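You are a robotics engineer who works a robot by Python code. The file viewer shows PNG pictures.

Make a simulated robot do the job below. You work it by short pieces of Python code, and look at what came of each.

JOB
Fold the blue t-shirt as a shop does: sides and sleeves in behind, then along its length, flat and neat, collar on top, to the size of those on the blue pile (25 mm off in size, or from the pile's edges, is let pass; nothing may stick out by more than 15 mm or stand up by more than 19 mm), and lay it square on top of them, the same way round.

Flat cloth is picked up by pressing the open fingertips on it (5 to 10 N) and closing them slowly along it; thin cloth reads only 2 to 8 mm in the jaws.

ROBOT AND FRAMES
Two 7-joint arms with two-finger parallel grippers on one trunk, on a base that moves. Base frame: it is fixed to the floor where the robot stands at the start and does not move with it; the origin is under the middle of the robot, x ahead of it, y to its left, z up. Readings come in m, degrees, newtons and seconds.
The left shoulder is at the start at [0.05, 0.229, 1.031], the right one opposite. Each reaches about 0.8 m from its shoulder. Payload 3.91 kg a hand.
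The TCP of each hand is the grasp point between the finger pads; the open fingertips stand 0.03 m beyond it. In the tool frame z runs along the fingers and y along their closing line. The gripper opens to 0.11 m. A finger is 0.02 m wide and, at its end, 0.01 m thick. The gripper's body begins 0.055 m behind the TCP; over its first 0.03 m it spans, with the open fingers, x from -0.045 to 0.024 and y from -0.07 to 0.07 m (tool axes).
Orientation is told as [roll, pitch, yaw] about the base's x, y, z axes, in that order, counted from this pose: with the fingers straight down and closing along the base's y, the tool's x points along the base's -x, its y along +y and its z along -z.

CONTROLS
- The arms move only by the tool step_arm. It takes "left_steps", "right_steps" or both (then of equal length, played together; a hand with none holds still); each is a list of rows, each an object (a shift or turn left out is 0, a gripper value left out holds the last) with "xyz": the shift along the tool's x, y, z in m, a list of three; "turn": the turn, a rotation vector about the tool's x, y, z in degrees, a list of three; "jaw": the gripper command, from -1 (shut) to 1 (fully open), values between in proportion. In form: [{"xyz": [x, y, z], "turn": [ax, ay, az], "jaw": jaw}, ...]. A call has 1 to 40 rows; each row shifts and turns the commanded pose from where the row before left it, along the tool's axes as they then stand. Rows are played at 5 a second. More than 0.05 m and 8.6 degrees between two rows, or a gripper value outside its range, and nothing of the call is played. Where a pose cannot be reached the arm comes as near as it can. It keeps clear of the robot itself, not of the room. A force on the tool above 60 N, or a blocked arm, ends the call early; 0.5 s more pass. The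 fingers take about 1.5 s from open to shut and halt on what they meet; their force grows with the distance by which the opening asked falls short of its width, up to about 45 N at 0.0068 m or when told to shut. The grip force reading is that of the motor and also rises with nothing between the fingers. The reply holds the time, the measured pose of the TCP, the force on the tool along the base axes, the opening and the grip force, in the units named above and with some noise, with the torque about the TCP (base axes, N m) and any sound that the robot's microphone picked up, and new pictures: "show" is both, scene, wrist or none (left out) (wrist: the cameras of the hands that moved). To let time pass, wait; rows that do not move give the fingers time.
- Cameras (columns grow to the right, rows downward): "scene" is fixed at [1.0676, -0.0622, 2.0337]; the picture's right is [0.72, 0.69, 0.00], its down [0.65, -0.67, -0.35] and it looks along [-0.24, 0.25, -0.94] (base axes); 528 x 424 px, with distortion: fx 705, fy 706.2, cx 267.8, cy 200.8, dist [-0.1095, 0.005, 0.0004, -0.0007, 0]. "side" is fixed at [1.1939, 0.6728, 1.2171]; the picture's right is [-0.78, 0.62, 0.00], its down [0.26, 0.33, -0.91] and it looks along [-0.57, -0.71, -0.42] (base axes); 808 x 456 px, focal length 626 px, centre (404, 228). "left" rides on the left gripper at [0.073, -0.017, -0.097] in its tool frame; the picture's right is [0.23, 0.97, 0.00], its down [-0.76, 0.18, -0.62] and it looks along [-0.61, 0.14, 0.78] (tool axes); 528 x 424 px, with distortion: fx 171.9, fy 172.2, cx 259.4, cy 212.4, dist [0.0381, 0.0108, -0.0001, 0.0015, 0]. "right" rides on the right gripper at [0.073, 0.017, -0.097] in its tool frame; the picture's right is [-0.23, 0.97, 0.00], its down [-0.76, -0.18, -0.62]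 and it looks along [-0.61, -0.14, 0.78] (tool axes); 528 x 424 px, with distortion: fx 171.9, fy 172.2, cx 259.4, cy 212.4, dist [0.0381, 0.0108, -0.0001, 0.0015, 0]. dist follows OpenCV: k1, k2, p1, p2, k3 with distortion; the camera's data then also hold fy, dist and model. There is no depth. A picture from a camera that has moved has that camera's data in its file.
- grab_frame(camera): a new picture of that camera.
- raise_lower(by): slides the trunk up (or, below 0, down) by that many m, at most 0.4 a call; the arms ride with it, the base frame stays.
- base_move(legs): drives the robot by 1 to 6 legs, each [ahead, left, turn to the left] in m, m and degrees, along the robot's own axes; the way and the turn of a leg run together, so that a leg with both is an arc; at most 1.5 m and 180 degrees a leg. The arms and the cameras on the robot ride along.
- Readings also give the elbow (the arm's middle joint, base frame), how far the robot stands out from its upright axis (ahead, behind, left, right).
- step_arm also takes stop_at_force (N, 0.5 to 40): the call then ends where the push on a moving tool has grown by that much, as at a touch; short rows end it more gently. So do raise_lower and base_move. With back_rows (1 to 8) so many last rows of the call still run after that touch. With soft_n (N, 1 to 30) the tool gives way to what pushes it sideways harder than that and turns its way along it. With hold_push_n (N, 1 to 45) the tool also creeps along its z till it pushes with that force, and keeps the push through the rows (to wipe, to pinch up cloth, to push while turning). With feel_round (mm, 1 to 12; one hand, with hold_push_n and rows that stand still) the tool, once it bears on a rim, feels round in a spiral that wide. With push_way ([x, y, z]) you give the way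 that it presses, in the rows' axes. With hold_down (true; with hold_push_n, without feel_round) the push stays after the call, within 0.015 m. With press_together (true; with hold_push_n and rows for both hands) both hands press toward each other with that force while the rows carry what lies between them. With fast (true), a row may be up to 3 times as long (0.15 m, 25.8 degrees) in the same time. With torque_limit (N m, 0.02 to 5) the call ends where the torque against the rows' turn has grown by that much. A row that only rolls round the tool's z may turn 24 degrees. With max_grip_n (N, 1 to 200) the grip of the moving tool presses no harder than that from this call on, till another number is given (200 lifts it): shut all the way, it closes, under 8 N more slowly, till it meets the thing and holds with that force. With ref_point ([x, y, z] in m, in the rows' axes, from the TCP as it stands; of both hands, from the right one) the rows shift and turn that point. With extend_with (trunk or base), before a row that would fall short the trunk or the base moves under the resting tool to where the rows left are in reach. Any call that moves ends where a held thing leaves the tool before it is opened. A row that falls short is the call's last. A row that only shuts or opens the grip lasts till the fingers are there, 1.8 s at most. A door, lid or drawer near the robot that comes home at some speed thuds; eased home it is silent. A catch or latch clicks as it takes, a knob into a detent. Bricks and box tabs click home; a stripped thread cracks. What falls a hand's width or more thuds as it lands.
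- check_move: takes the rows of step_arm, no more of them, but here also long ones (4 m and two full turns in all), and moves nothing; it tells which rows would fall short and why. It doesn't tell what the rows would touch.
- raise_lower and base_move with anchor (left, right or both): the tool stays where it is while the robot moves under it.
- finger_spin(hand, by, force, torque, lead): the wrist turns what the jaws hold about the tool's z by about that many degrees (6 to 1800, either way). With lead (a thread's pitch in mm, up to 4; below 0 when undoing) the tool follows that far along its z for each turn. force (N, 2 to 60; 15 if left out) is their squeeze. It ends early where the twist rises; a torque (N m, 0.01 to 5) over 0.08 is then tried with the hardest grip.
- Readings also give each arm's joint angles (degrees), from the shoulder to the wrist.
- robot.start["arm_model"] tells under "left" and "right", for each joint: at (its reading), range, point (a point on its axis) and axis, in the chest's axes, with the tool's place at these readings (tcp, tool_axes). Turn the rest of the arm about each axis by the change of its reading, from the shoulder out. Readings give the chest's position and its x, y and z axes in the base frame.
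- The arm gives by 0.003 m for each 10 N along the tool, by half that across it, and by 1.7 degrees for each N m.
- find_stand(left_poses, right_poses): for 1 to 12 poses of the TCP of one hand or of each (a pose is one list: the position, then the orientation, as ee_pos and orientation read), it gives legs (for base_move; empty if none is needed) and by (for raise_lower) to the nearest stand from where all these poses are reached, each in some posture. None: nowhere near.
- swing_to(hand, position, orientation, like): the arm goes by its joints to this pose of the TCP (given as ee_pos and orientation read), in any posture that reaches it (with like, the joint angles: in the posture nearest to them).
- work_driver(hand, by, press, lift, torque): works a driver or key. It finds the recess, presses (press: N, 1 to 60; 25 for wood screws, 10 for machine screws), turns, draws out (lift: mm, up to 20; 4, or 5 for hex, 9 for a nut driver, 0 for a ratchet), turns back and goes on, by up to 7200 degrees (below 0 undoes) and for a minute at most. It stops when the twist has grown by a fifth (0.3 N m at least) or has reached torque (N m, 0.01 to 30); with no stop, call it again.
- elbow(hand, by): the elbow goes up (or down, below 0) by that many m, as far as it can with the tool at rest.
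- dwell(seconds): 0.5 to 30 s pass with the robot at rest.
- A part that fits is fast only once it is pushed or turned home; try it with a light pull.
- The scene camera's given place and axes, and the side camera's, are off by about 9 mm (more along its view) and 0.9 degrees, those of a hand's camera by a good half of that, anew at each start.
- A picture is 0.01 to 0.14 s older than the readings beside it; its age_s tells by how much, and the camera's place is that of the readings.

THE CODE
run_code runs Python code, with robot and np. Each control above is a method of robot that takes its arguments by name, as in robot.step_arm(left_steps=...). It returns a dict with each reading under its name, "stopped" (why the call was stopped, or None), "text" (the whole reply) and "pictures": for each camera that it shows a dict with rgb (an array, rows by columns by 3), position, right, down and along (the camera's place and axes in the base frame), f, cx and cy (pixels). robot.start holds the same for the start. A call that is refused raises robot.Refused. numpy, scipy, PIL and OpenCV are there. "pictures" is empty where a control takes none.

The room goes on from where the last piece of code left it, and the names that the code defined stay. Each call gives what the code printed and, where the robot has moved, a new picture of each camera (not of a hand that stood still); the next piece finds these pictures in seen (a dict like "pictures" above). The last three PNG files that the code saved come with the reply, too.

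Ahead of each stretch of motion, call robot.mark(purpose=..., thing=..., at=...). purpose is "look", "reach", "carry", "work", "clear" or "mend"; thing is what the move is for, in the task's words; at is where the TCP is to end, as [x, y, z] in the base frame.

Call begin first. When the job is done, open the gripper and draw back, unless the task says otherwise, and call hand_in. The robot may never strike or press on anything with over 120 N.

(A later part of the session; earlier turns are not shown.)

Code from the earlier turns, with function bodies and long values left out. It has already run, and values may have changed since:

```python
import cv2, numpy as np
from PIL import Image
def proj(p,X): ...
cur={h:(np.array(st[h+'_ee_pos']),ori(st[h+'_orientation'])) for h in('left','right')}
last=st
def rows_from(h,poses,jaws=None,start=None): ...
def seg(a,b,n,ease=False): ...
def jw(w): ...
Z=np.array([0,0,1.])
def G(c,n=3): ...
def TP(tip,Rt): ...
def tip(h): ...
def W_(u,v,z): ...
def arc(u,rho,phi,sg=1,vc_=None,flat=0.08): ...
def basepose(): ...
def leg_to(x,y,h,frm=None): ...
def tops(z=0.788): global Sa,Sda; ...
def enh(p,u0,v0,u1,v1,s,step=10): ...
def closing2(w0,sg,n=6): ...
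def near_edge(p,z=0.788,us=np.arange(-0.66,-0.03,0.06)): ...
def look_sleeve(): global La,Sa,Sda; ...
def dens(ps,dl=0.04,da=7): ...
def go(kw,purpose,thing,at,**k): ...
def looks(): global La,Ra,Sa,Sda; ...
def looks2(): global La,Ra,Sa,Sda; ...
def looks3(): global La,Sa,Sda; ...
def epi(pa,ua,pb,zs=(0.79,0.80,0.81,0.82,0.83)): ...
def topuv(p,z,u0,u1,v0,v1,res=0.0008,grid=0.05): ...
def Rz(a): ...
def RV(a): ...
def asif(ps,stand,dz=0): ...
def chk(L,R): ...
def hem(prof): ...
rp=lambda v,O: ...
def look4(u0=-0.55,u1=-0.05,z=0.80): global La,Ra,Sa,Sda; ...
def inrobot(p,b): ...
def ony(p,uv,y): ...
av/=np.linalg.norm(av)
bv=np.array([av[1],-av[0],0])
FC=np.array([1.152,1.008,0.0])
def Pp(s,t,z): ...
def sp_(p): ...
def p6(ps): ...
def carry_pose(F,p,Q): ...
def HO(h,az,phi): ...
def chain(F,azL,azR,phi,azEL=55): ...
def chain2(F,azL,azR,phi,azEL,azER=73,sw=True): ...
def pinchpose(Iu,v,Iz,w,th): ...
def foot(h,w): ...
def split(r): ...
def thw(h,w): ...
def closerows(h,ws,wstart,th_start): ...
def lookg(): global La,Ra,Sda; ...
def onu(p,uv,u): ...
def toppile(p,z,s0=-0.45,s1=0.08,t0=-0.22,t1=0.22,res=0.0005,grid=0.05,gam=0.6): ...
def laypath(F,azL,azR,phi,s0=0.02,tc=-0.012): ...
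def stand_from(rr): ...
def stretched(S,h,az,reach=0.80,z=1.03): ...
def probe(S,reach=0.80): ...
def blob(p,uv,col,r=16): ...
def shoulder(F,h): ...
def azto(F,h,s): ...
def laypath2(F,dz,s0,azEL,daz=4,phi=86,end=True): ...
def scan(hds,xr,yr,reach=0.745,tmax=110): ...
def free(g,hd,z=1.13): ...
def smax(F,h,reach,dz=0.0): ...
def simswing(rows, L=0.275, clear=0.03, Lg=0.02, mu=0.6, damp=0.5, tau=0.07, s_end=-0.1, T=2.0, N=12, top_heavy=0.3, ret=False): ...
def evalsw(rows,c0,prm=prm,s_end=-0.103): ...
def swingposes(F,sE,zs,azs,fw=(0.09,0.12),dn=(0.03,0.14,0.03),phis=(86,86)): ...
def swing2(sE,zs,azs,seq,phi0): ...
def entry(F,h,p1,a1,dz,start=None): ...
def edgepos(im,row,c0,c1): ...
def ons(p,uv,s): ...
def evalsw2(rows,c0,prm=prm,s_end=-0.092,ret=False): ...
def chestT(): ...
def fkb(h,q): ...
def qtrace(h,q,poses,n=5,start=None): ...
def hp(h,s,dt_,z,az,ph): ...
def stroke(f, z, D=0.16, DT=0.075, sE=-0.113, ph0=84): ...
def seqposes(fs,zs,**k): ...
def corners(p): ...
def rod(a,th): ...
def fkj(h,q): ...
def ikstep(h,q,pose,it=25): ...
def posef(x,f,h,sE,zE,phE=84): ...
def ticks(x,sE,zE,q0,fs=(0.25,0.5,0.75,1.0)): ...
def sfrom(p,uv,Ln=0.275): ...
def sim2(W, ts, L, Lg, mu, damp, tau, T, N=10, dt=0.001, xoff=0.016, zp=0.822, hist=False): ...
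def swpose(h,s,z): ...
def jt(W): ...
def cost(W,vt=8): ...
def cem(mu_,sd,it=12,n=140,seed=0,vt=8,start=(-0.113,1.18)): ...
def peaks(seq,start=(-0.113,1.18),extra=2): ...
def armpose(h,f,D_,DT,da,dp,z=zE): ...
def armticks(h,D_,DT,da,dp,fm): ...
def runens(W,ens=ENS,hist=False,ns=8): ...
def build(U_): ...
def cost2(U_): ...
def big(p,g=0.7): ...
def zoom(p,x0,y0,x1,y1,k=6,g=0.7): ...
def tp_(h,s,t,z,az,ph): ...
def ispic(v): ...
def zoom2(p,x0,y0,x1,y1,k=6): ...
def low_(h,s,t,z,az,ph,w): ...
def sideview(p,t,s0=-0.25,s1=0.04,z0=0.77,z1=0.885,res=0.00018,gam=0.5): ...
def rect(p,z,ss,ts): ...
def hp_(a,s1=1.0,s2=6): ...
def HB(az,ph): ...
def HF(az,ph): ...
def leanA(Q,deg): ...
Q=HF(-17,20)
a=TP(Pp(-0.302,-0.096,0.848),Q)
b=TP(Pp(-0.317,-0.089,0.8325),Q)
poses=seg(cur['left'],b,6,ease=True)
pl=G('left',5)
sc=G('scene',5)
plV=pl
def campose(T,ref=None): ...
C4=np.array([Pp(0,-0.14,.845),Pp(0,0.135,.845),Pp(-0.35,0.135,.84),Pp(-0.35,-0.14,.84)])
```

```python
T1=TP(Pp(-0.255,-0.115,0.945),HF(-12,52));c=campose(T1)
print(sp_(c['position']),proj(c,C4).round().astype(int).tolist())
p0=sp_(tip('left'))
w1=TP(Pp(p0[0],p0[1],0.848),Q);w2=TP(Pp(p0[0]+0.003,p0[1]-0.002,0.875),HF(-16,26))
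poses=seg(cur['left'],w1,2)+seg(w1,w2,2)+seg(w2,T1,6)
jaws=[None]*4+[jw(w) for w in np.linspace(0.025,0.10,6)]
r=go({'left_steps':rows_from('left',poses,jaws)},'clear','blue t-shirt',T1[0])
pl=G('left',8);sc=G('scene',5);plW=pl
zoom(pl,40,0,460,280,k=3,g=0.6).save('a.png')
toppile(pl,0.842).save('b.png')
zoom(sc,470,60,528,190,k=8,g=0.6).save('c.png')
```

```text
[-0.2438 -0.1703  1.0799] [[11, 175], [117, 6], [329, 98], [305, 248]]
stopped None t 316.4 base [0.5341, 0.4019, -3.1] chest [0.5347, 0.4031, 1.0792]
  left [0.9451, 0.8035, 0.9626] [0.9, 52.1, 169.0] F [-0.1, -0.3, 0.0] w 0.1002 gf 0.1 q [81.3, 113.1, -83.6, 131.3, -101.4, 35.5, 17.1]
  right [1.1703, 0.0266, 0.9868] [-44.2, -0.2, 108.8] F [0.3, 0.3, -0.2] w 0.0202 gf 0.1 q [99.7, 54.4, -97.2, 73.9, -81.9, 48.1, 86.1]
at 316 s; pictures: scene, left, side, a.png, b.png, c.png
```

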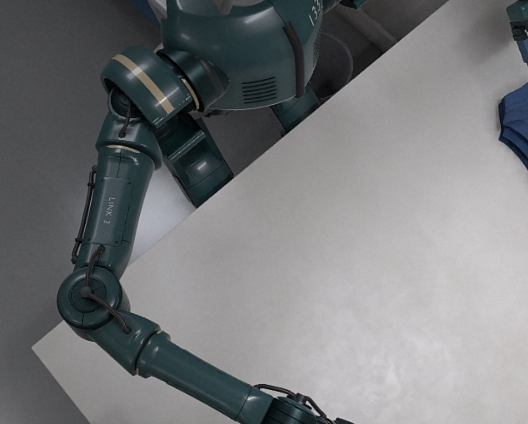

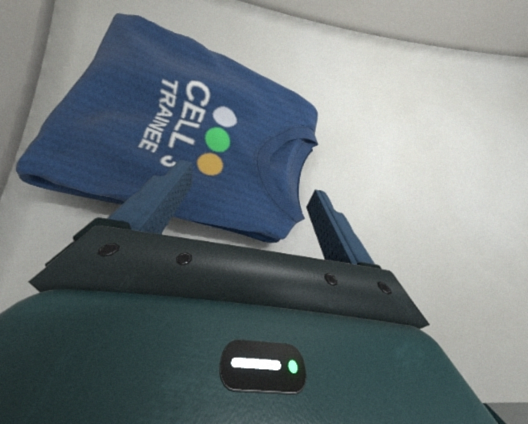

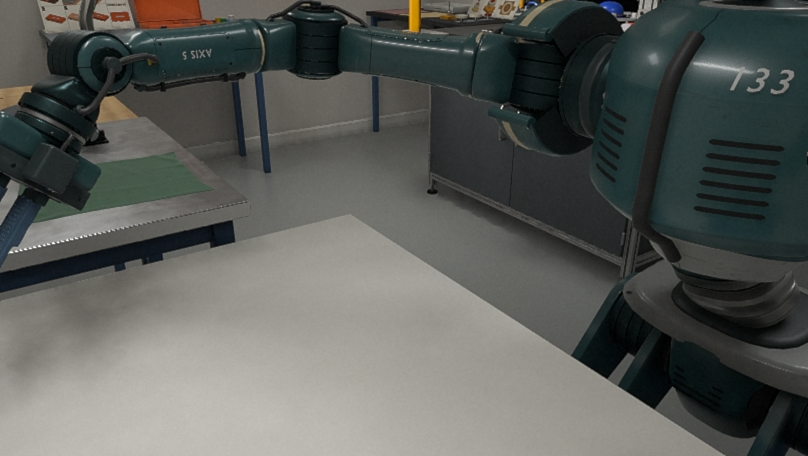

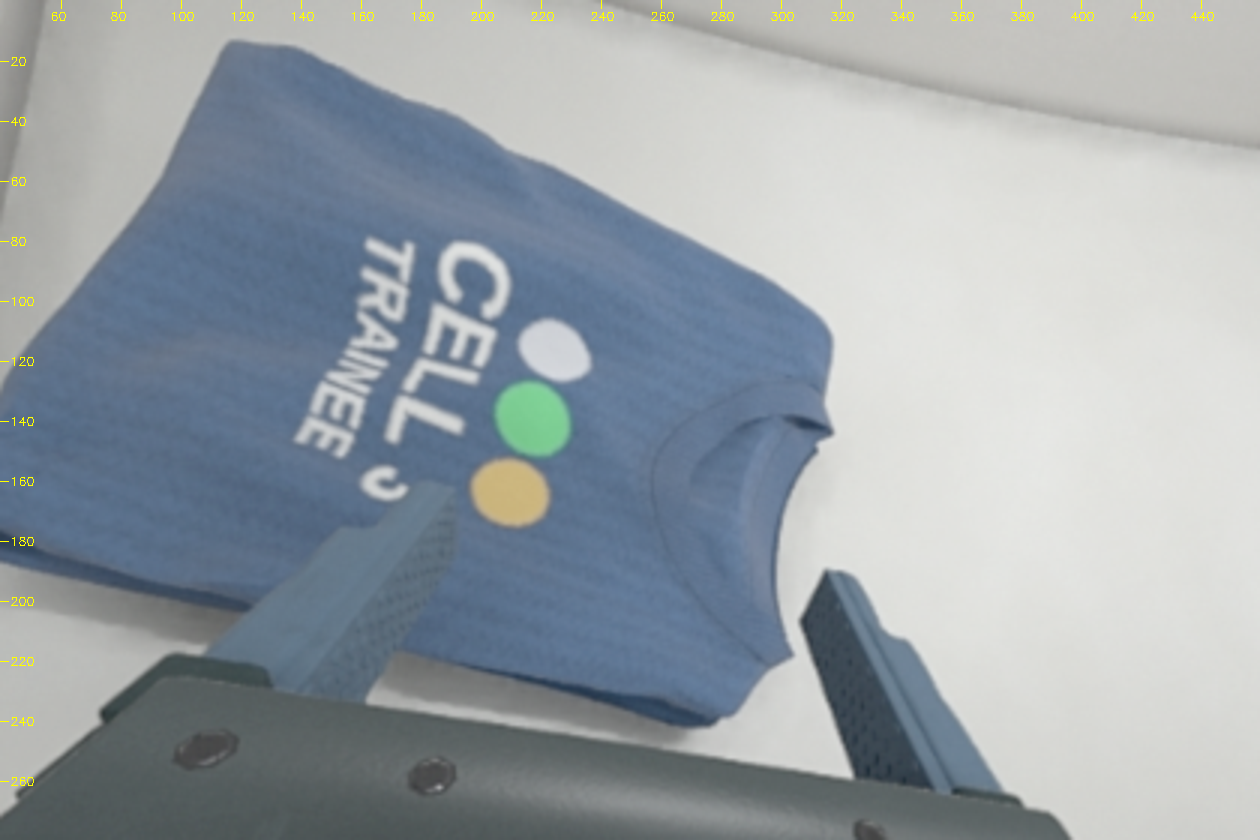

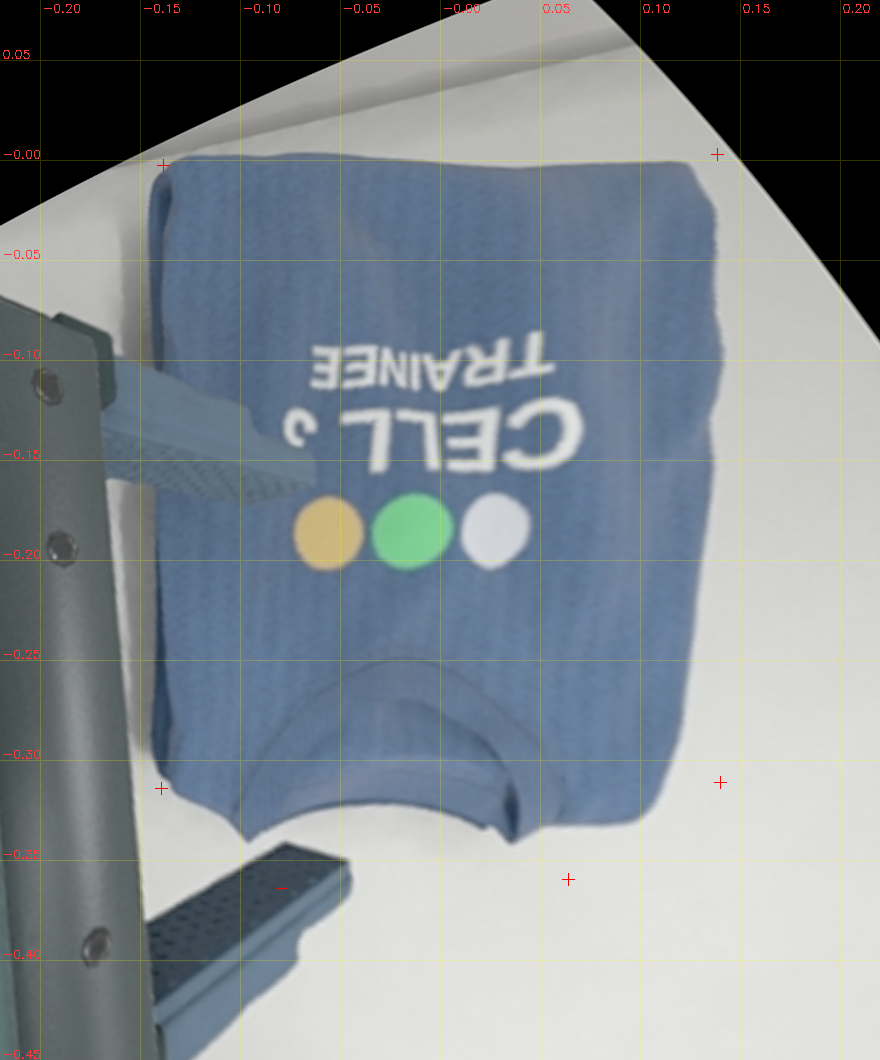

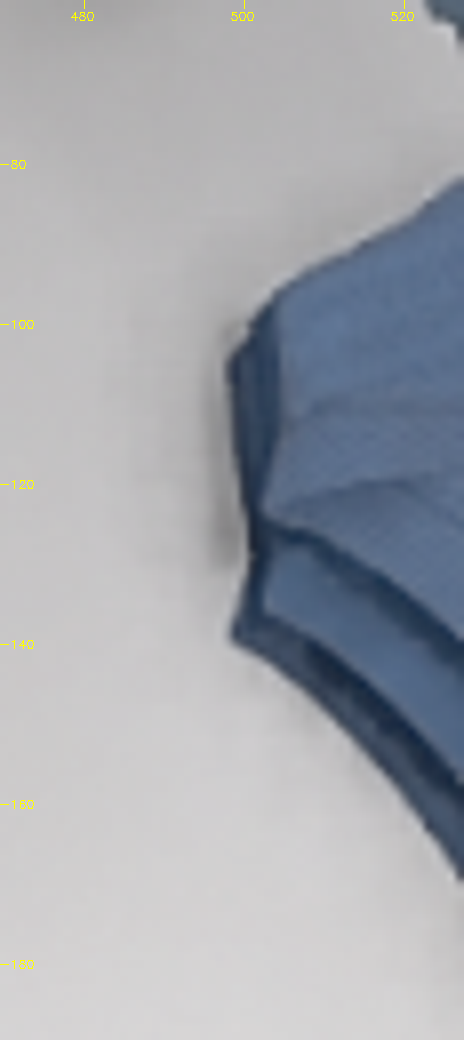

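```python
print(last['left_elbow'])
T2=TP(Pp(-0.135,-0.185,0.965),HF(-10,46));c=campose(T2,plW)
print(sp_(c['position']),proj(c,C4).round().astype(int).tolist())
poses=seg(cur['left'],T2,6,ease=True)
r=go({'left_steps':rows_from('left',poses,[1.0]*6)},'clear','blue t-shirt',T2[0])
print(last['left_elbow'])
pl=G('left',10);plX=pl
zoom(pl,100,0,460,260,k=4,g=0.6).save('a.png')
toppile(pl,0.842).save('b.png')
```

```text
[0.5131, 0.927, 1.0971]
[-0.124  -0.2261  1.1047] [[165, 152], [221, -5], [402, 83], [373, 221]]
stopped None t 318.0 base [0.5341, 0.4019, -3.1] chest [0.5347, 0.4031, 1.0801]
  left [0.9149, 0.9361, 0.9865] [-0.4, 46.0, 169.5] F [-0.3, -0.1, 0.3] w 0.11 gf 0.0 q [85.2, 118.6, -80.3, 110.7, -72.5, 50.0, -19.1]
  right [1.1703, 0.0268, 0.9867] [-44.2, -0.2, 108.8] F [0.4, 0.3, -0.5] w 0.0202 gf 0.0 q [99.6, 54.4, -97.2, 73.9, -81.9, 48.0, 86.1]
[0.484, 0.917, 1.0941]
at 318 s; pictures: scene, left, side, a.png, b.png
```

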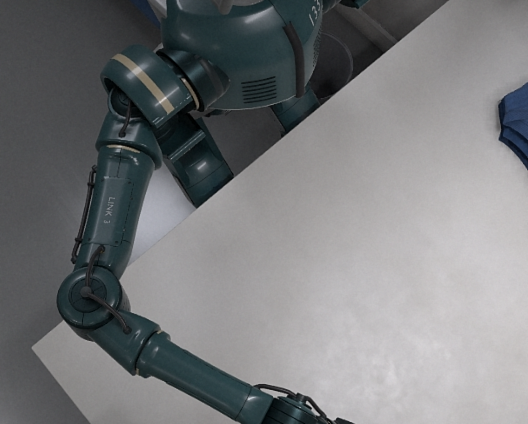

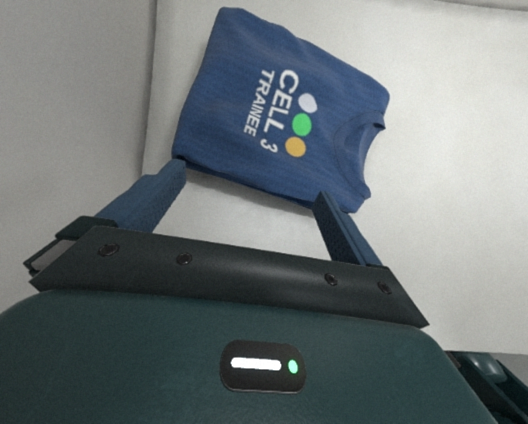

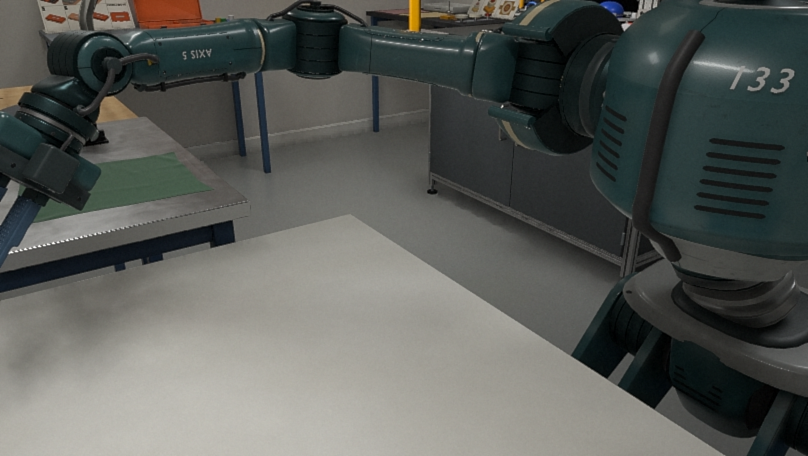

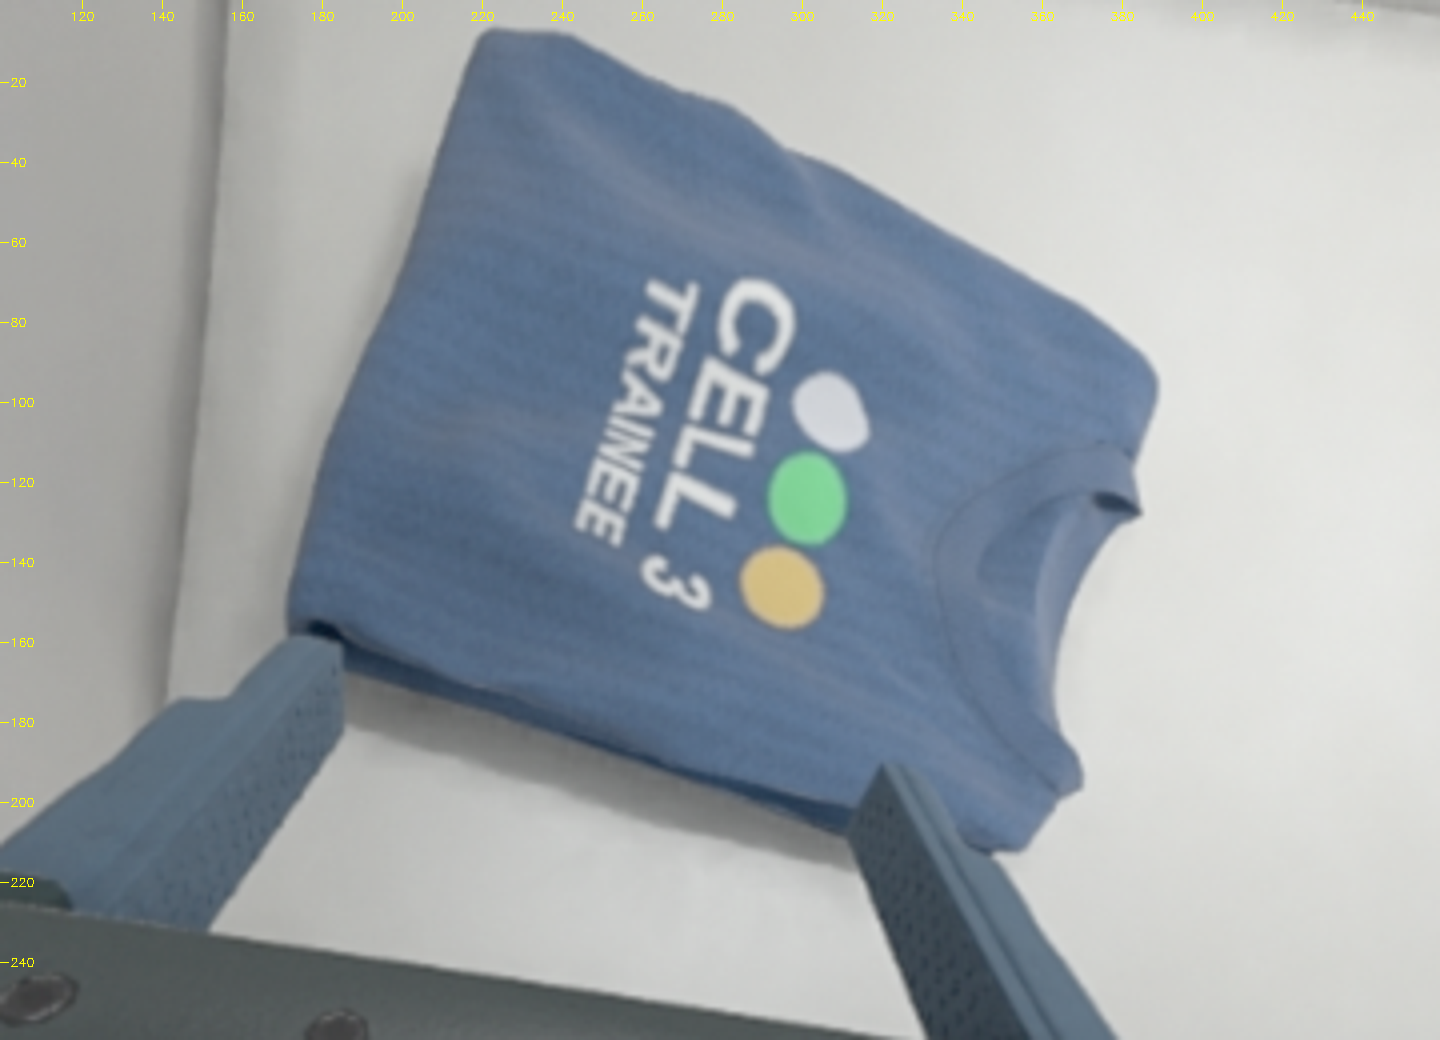

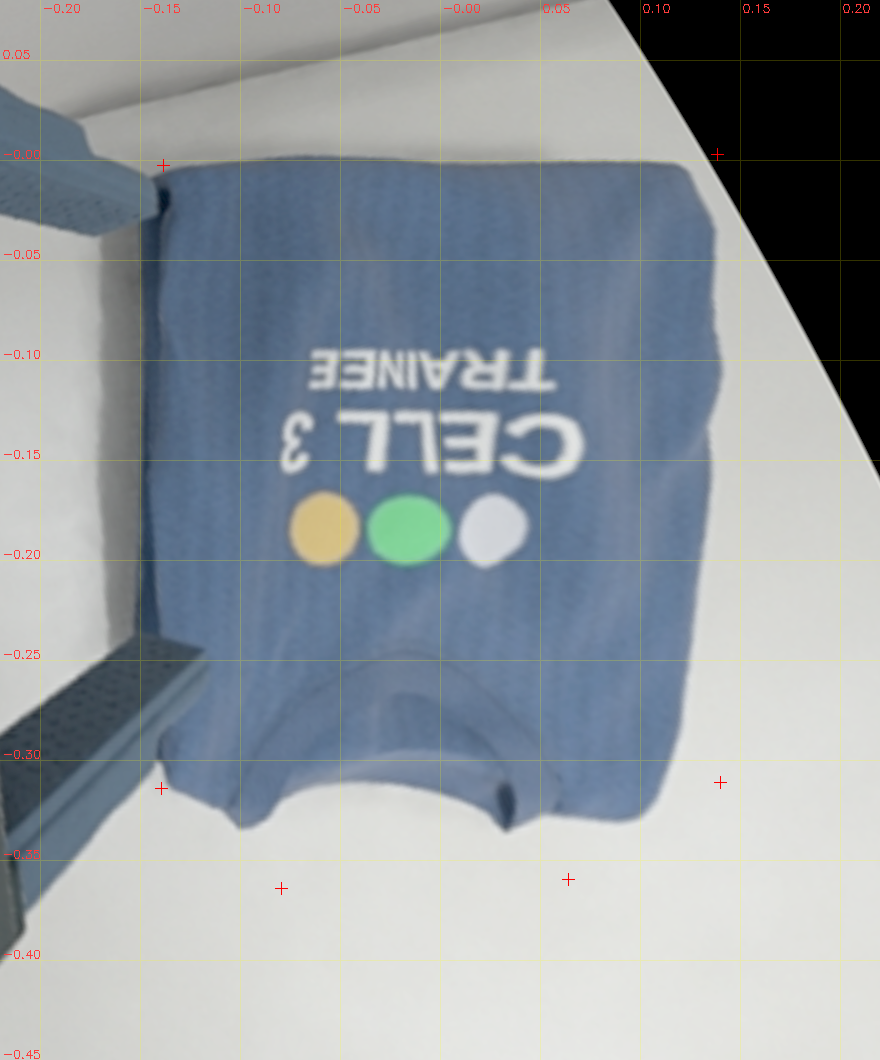

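```python
def warp(p,z,s0=-0.37,s1=0.02,t0=-0.16,t1=0.16,res=0.001):
    ss=np.arange(s1,s0,-res);ts=np.arange(t0,t1,res);S_,T_=np.meshgrid(ss,ts,indexing='ij')
    P=FC[None,:]+S_.ravel()[:,None]*av+T_.ravel()[:,None]*bv+Z*z
    q=proj(p,P).astype(np.float32).reshape(S_.shape+(2,))
    g=np.log(p['rgb'].astype(np.float32).mean(2)+5)
    return cv2.remap(g,q[...,0],q[...,1],cv2.INTER_CUBIC),ss,ts
def sweep(pa,pb,zs,sig=7,hp=4,lp=0.8):
    out=[]
    for z in zs:
        A,ss,ts=warp(pa,z);B,_,_=warp(pb,z)
        f=lambda I:cv2.GaussianBlur(I,(0,0),lp)-cv2.GaussianBlur(I,(0,0),hp)
        A=f(A);B=f(B)
        nrm=lambda I:I/np.sqrt(cv2.GaussianBlur(I*I,(0,0),4)+1e-6)
        A=nrm(A);B=nrm(B);g=lambda I:cv2.GaussianBlur(I,(0,0),sig)
        out.append(g(A*B)/np.sqrt(g(A*A)*g(B*B)+1e-9))
    return np.array(out),ss,ts
zs=np.arange(0.81,0.885,0.001)
V,ss,ts=sweep(plW,plX,zs,sig=9)
H=zs[V.argmax(0)];Cf=V.max(0)
print('      '+' '.join('%6.2f'%t for t in ts[30:300:20]))
for i in range(30,370,20):
    print('%5.2f '%ss[i]+' '.join(('%3d/%1d '%(round((H[i,j]-0.8)*1000),int(Cf[i,j]*10))).rjust(6) for j in range(30,300,20)))
im=cv2.applyColorMap(np.clip((H-0.82)/0.05*255,0,255).astype(np.uint8),cv2.COLORMAP_JET)[...,::-1]
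im=(im*np.clip(Cf*2,0,1)[...,None]).astype(np.uint8)
Image.fromarray(im).resize((im.shape[1]*3,im.shape[0]*3),Image.NEAREST).save('a.png')
```

```text
-0.13  -0.11  -0.09  -0.07  -0.05  -0.03  -0.01   0.01   0.03   0.05   0.07   0.09   0.11   0.13
-0.01  48/5   48/7   45/7   46/6   44/7   43/7   43/7   41/7   40/7   39/6   40/6   41/6   84/8   77/4 
-0.03  41/6   45/7   46/6   50/6   42/6   41/6   43/6   43/5   52/5   43/6   33/6   84/6   52/6   41/5 
-0.05  43/7   43/8   45/6   52/6   43/5   40/6   39/7   46/5   54/7   55/6   55/6   51/7   51/7   45/8 
-0.07  41/7   42/7   46/6   51/6   47/6   40/6   39/6   46/5   55/7   56/7   46/6   49/6   51/7   47/8 
-0.09  37/6   43/7   45/6   45/7   45/8   44/6   40/7   42/6   55/7   57/6   48/6   49/6   52/7   50/7 
-0.11  36/3   45/5   49/6   43/7   43/8   43/7   40/7   41/7   54/7   57/7   50/6   49/6   51/7   47/8 
-0.13  84/2   84/3   48/5   43/7   41/8   43/8   42/8   42/8   51/6   58/8   52/6   41/7   49/8   45/8 
-0.15  65/1   10/0   77/1   37/3   37/7   39/9   42/8   43/9   45/7   53/9   52/7   49/7   49/8   45/8 
-0.17  10/3   39/3   35/3   35/7   37/9   38/8   44/8   43/9   43/9   52/7   53/7   50/6   49/7   43/8 
-0.19  43/4   45/7   40/6   36/8   36/9   35/8   39/8   40/8   39/8   37/8   51/6   49/6   48/7   43/9 
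-0.21  20/4   44/7   39/7   36/8   36/8   36/8   38/8   38/7   38/7   39/7   47/7   46/7   47/8   41/9 
-0.23  26/5   43/6   38/7   35/7   35/7   37/7   35/7   33/7   35/7   38/7   42/7   42/7   47/7   40/9 
-0.25  20/2   40/4   36/7   36/7   38/7   38/7   35/7   33/8   33/7   35/7   38/7   43/7   45/8   39/9 
-0.27  71/2   39/5   37/6   36/7   38/7   38/5   34/7   32/7   34/7   34/7   37/7   41/7   44/8   37/9 
-0.29  63/3   36/6   34/7   35/7   37/7   36/6   35/7   34/7   39/7   37/8   38/7   40/7   42/9   36/9 
-0.31  38/6   35/7   33/7   36/4   38/2   37/2   35/3   33/5   33/7   36/6   38/7   42/7   41/9   35/7 
-0.33  34/7   34/9   31/7   17/2   11/5   11/6   12/7   13/7   14/4   28/8   30/8   38/8   39/8   32/3
at 318 s; pictures: a.png
```

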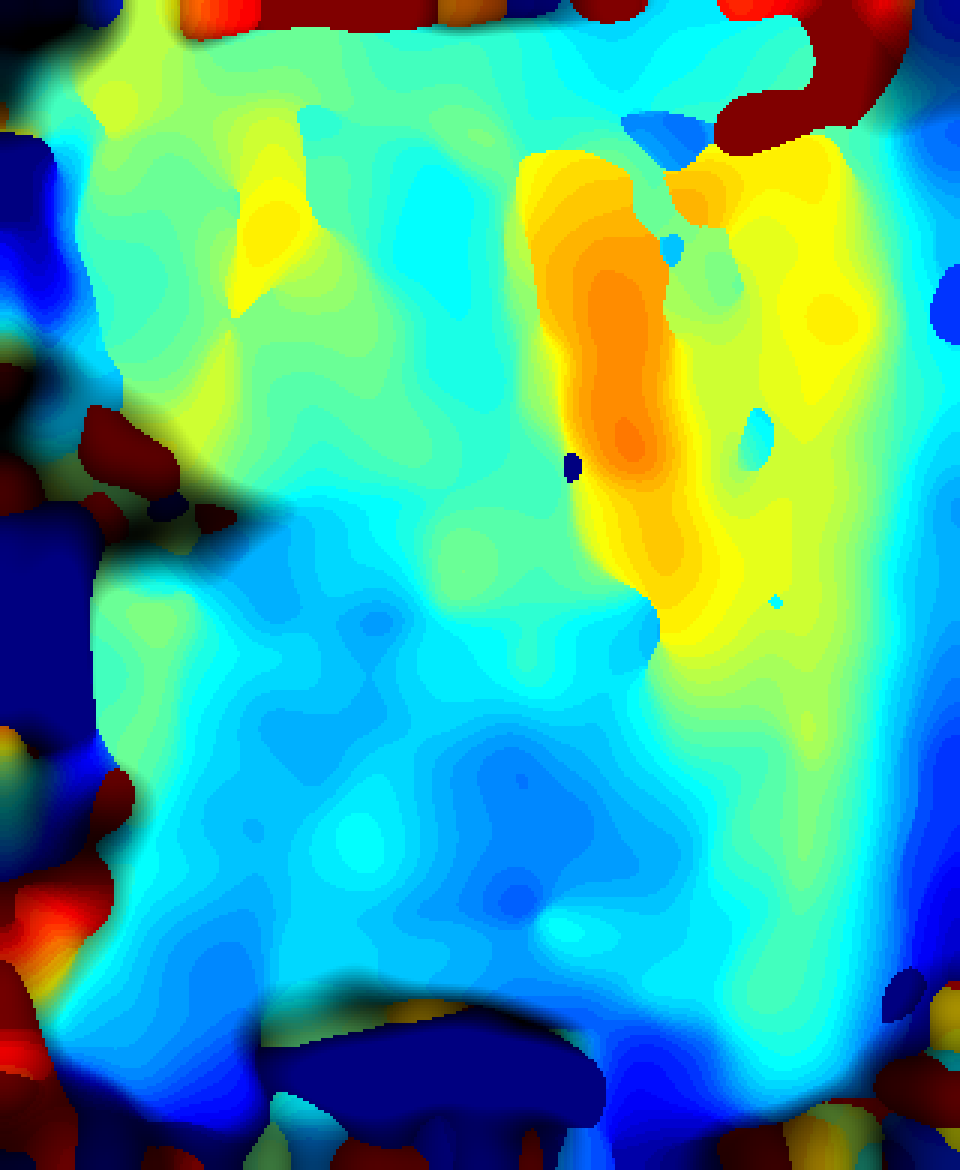

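```python
names=[k for k,v in globals().items() if isinstance(v,dict) and 'rgb' in v]
for k in names:
    v=globals()[k];print(k,v['rgb'].shape,np.round(v['position'],2),end=' | ')
m=(Cf>0.55)&(ss[:,None]<-0.01)&(ss[:,None]>-0.31)&(np.abs(ts[None,:])<0.125)&(H<0.87)&(H>0.825)
print();print(np.percentile(H[m],[5,25,50,75,95,99,100]))
import os;print(os.listdir('.'))
```

```text
p (424, 528, 3) [1.19 0.58 0.91] | Sd (456, 808, 3) [1.19 0.67 1.22] | R_ (424, 528, 3) [ 0.38 -0.06  1.16] | S2 (424, 528, 3) [ 1.07 -0.06  2.03] | Sd2 (456, 808, 3) [1.19 0.67 1.22] | pl (424, 528, 3) [0.9  0.95 1.11] | pr (424, 528, 3) [1.18 0.58 1.05] | La (424, 528, 3) [0.97 0.8  1.18] | Ra (424, 528, 3) [1.19 0.73 1.15] | Sda (456, 808, 3) [1.19 0.67 1.22] | Sa (424, 528, 3) [ 1.07 -0.06  2.03] | c (424, 528, 3) [0.9  0.96 1.1 ] | L3 (424, 528, 3) [0.87 0.31 1.09] | Lb (424, 528, 3) [0.68 0.32 0.97] | Sb (424, 528, 3) [ 1.07 -0.06  2.03] | Sdb (456, 808, 3) [1.19 0.67 1.22] | Lc (424, 528, 3) [0.77 0.25 0.99] | S0 (424, 528, 3) [ 1.07 -0.06  2.03] | Sd0 (456, 808, 3) [1.19 0.67 1.22] | A0 (456, 808, 3) [1.19 0.67 1.22] | A1 (456, 808, 3) [0.86 0.08 1.22] | Sc1 (424, 528, 3) [ 0.49 -0.57  2.03] | RaP (424, 528, 3) [0.99 0.25 1.25] | RaQ (424, 528, 3) [1.05 0.43 1.25] | RaR (424, 528, 3) [0.98 0.64 1.26] | p_ (424, 528, 3) [0.97 0.8  1.18] | ps_ (424, 528, 3) [ 1.07 -0.06  2.03] | plA (424, 528, 3) [0.97 0.8  1.16] | plB (424, 528, 3) [0.97 0.8  1.2 ] | plC (424, 528, 3) [0.97 0.8  1.24] | prC (424, 528, 3) [1.19 0.73 1.21] | filmR (424, 528, 3) [1.19 0.73 1.18] | sc (424, 528, 3) [ 1.07 -0.06  2.03] | sd (456, 808, 3) [1.19 0.67 1.22] | plP (424, 528, 3) [0.99 0.96 1.11] | prP (424, 528, 3) [1.2  0.64 0.94] | plP2 (424, 528, 3) [0.98 0.68 0.95] | prP2 (424, 528, 3) [1.2  0.61 0.93] | plR (424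, 528, 3) [1.18 0.71 0.98] | prR (424, 528, 3) [1.18 0.6  1.05] | plS (424, 528, 3) [1.19 0.69 0.98] | prS (424, 528, 3) [1.18 0.55 0.95] | plT (424, 528, 3) [0.98 0.76 1.03] | prT (424, 528, 3) [1.18 0.58 1.05] | plU (424, 528, 3) [1.   0.75 0.98] | prT2 (424, 528, 3) [1.18 0.58 1.05] | plV (424, 528, 3) [1.   0.74 0.98] | plW (424, 528, 3) [0.92 0.83 1.08] | plX (424, 528, 3) [0.9  0.95 1.11] | plY (424, 528, 3) [1.1  1.02 0.99] | scA (424, 528, 3) [ 1.07 -0.06  2.03] | scB (424, 528, 3) [ 1.07 -0.06  2.03] | scC (424, 528, 3) [ 1.07 -0.06  2.03] | plZ (424, 528, 3) [0.99 0.96 1.11] | plQ (424, 528, 3) [1.17 0.71 1.03] | scT (424, 528, 3) [ 1.07 -0.06  2.03] | 
[0.834 0.837 0.842 0.847 0.854 0.857 0.858]
['now.json', '.link', 'r.png', 't.png', '.new', 'a.png', '.mark', 'c.png', 's.png', '.shown', 'l.png', 'printed.txt', 'pics', 'b.png']
at 318 s; pictures: none, as the robot has not moved
```

```python
ims=[]
for k in ['S2','Sa','Sb','S0','Sc1','ps_']:
    im=((globals()[k]['rgb']/255.)**0.6*255).astype(np.uint8).copy();cv2.putText(im,k,(5,20),0,0.7,(255,0,0),2);ims.append(im)
Image.fromarray(np.vstack([np.hstack(ims[:3]),np.hstack(ims[3:])])).save('a.png')
ims=[]
for k in ['L3','Lb','Lc','RaP','RaQ','filmR']:
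    im=((globals()[k]['rgb']/255.)**0.6*255).astype(np.uint8).copy();cv2.putText(im,k,(5,20),0,0.7,(255,0,0),2);ims.append(im)
Image.fromarray(np.vstack([np.hstack(ims[:3]),np.hstack(ims[3:])])).save('b.png')
```

```text
at 318 s; pictures: a.png, b.png
```

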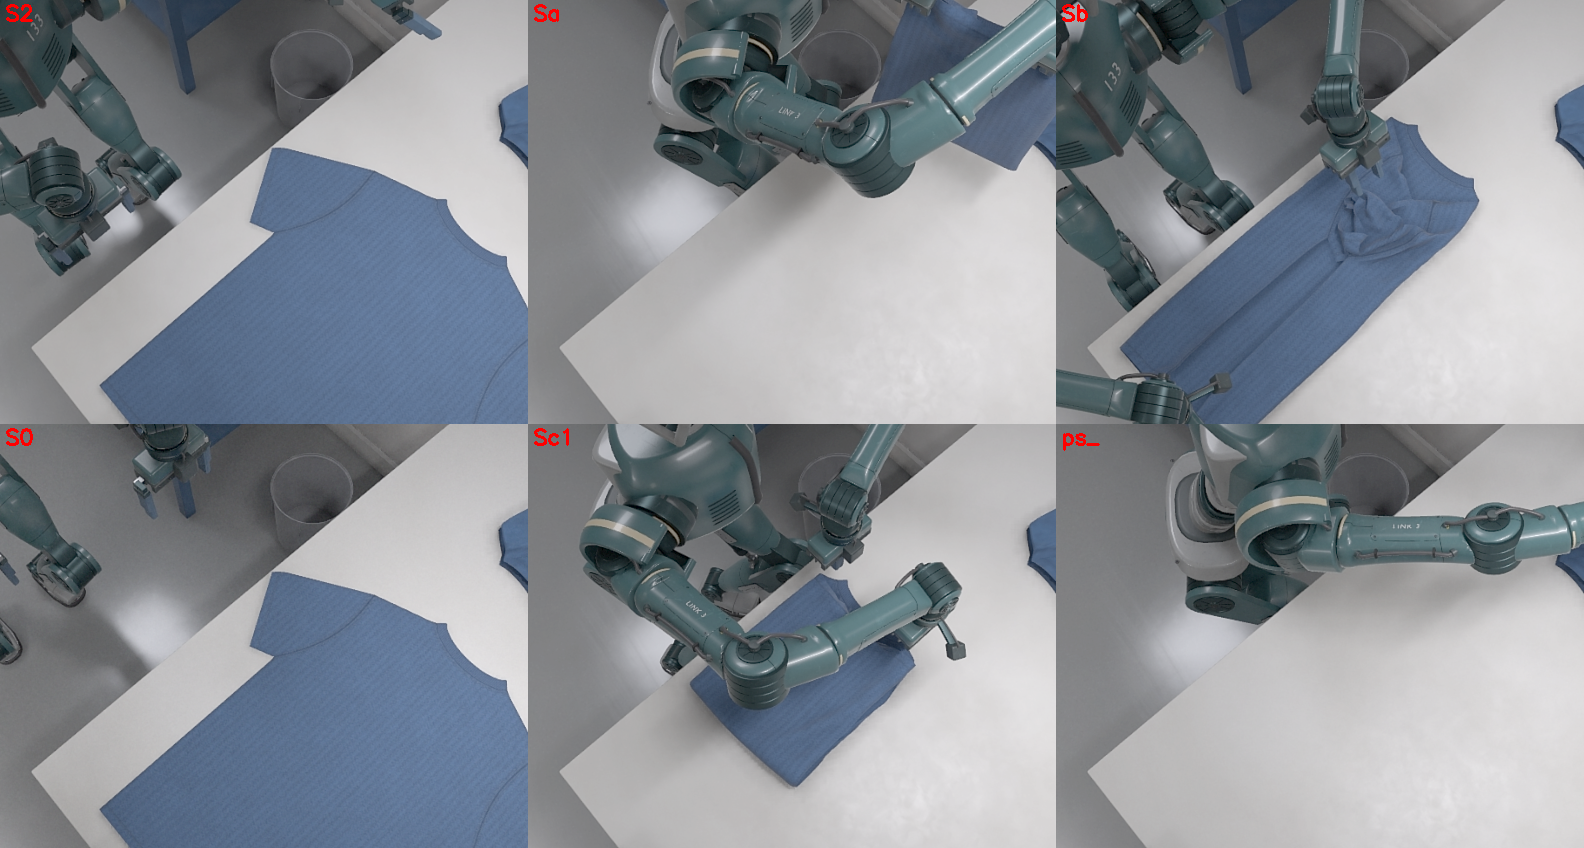

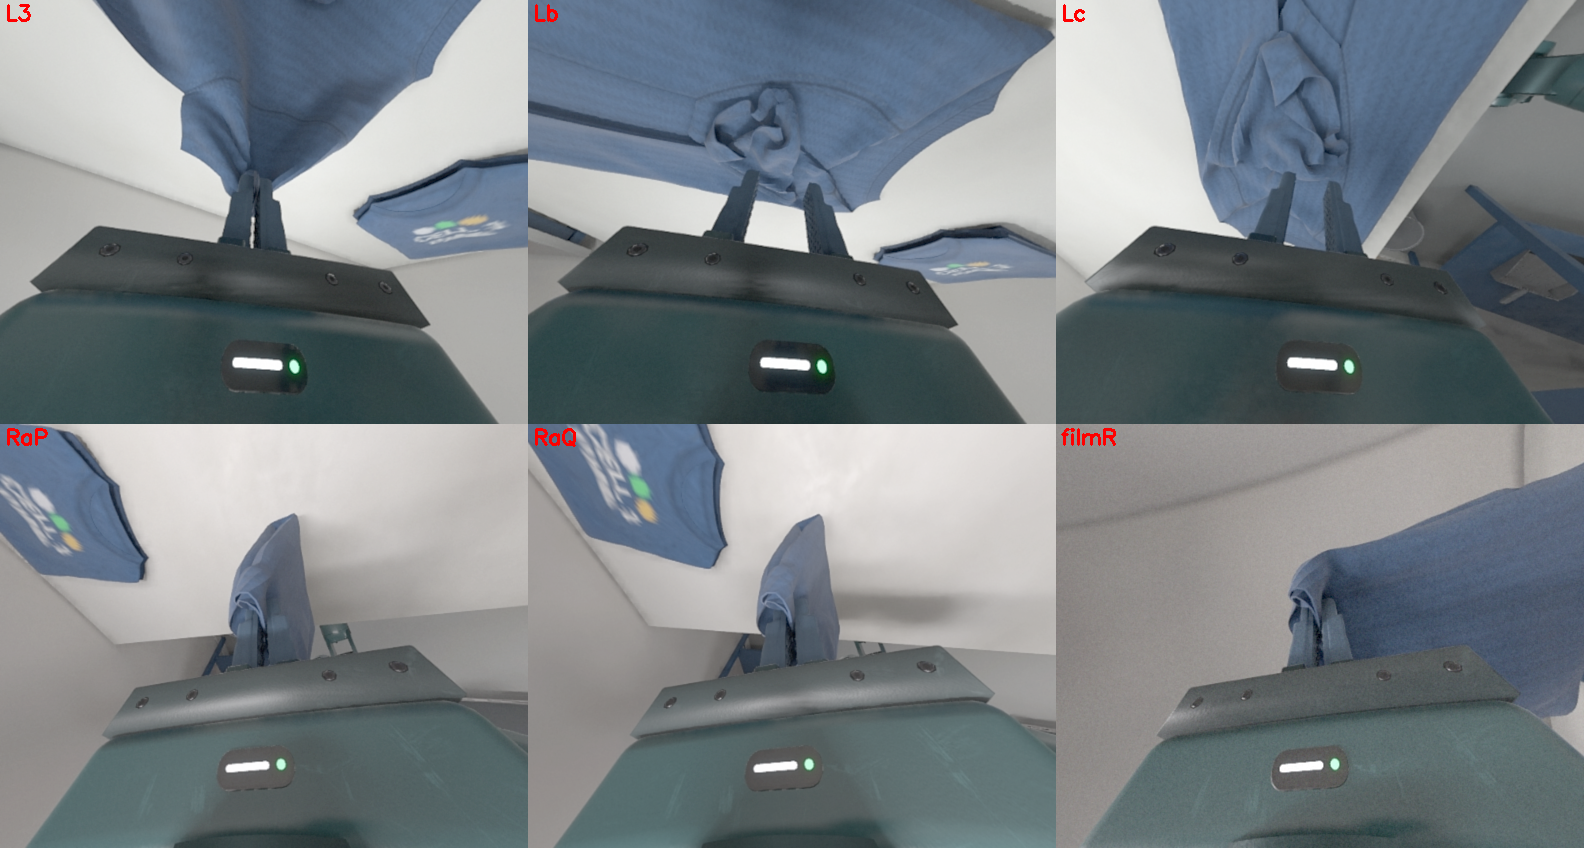

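```python
Q=HF(-17,20)
tgt=TP(Pp(-0.105,0.056,0.895),Q)
poses=seg(cur['left'],tgt,9,ease=True)
kw={'left_steps':rows_from('left',poses,jaws=[jw(w) for w in np.linspace(0.10,0.05,6)]+[None]*3)}
r=go(kw,'reach','blue t-shirt',tgt[0])
pl=G('left',8);plH1=pl
zoom(pl,60,0,500,280,k=3,g=0.6).save('a.png')
toppile(pl,0.848,s0=-0.28,s1=0.04,t0=-0.04,t1=0.18,res=0.0003,grid=0.02).save('b.png')
def hmap(pa,pb,sig=8,js=range(150,300,10),is_=range(30,250,20),fn='c.png'):
    V,ss,ts=sweep(pa,pb,zs,sig=sig,lp=1.2,hp=5);H=zs[V.argmax(0)];Cf=V.max(0)
    print('      '+' '.join('%6.2f'%ts[j] for j in js))
    for i in is_: print('%5.2f '%ss[i]+' '.join(('%3d/%1d '%(round((H[i,j]-0.8)*1000),int(Cf[i,j]*10))).rjust(6) for j in js))
    im=cv2.applyColorMap(np.clip((H-0.82)/0.05*255,0,255).astype(np.uint8),cv2.COLORMAP_JET)[...,::-1]
    im=(im*np.clip(Cf*2,0,1)[...,None]).astype(np.uint8)
    Image.fromarray(im).resize((im.shape[1]*2,im.shape[0]*2),Image.NEAREST).save(fn);return H,Cf
_=hmap(plH1,plX)
```

```text
stopped None t 320.3 base [0.5341, 0.4019, -3.1] chest [0.5346, 0.4031, 1.0797]
  left [1.1655, 0.8945, 0.9233] [0.2, 19.8, 163.2] F [-0.4, 0.0, 0.5] w 0.05 gf 0.1 q [86.6, 53.4, -76.0, 43.3, -91.2, 78.3, -24.9]
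  right [1.1703, 0.0269, 0.987] [-44.2, -0.2, 108.8] F [0.2, 0.3, -0.7] w 0.0202 gf 0.1 q [99.7, 54.4, -97.2, 73.9, -81.9, 48.0, 86.1]
       -0.01   0.00   0.01   0.02   0.03   0.04   0.05   0.06   0.07   0.08   0.09   0.10   0.11   0.12   0.13
-0.01  46/6   48/6   49/7   68/8   67/9   67/8   57/8   57/8   48/7   48/7   49/7   49/6   39/6   44/5   44/4 
-0.03  74/4   73/4   81/4   84/5   84/6   84/7   84/5   50/4   50/4   18/5   18/5   51/6   51/4   46/4   45/7 
-0.05  63/6   83/5   82/3   81/1   22/2   61/2   70/2   21/3   21/4   21/5   21/6   21/5   20/3   41/3   46/8 
-0.07  73/5   39/4   39/2   53/2   48/2   48/4   48/4   47/5   35/5   23/6   23/5   75/3   39/4   27/4   47/8 
-0.09  39/7   40/7   41/6   43/5   44/4   58/5   67/4   36/4   24/5   24/5   49/5   50/5   51/5   49/5   47/8 
-0.11  39/7   40/7   42/7   42/6   43/5   57/7   57/5   53/4   53/4   69/4   49/5   50/6   50/6   49/6   48/8 
-0.13  41/8   41/8   41/8   44/6   47/5   56/7   57/5   57/2   68/3   59/4   59/4   49/6   38/5   39/5   43/5 
-0.15  43/6   42/6   42/3   19/2   44/1   56/3   42/2   42/4   61/5   84/3   51/5   50/6   50/5   69/4   45/7 
-0.17  64/5   55/4   54/5   10/2   66/1   65/4   64/3   55/2   45/4   75/4   76/4   49/4   48/6   47/8   46/9 
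-0.19  65/3   39/3   75/2   43/3   42/6   41/7   41/6   40/4   68/5   60/4   50/5   49/6   39/6   45/5   45/7 
-0.21  42/5   39/4   39/4   39/6   38/8   38/7   51/2   35/2   35/3   49/3   48/5   48/5   38/4   41/5   42/7
at 320 s; pictures: scene, left, side, a.png, b.png, c.png
```

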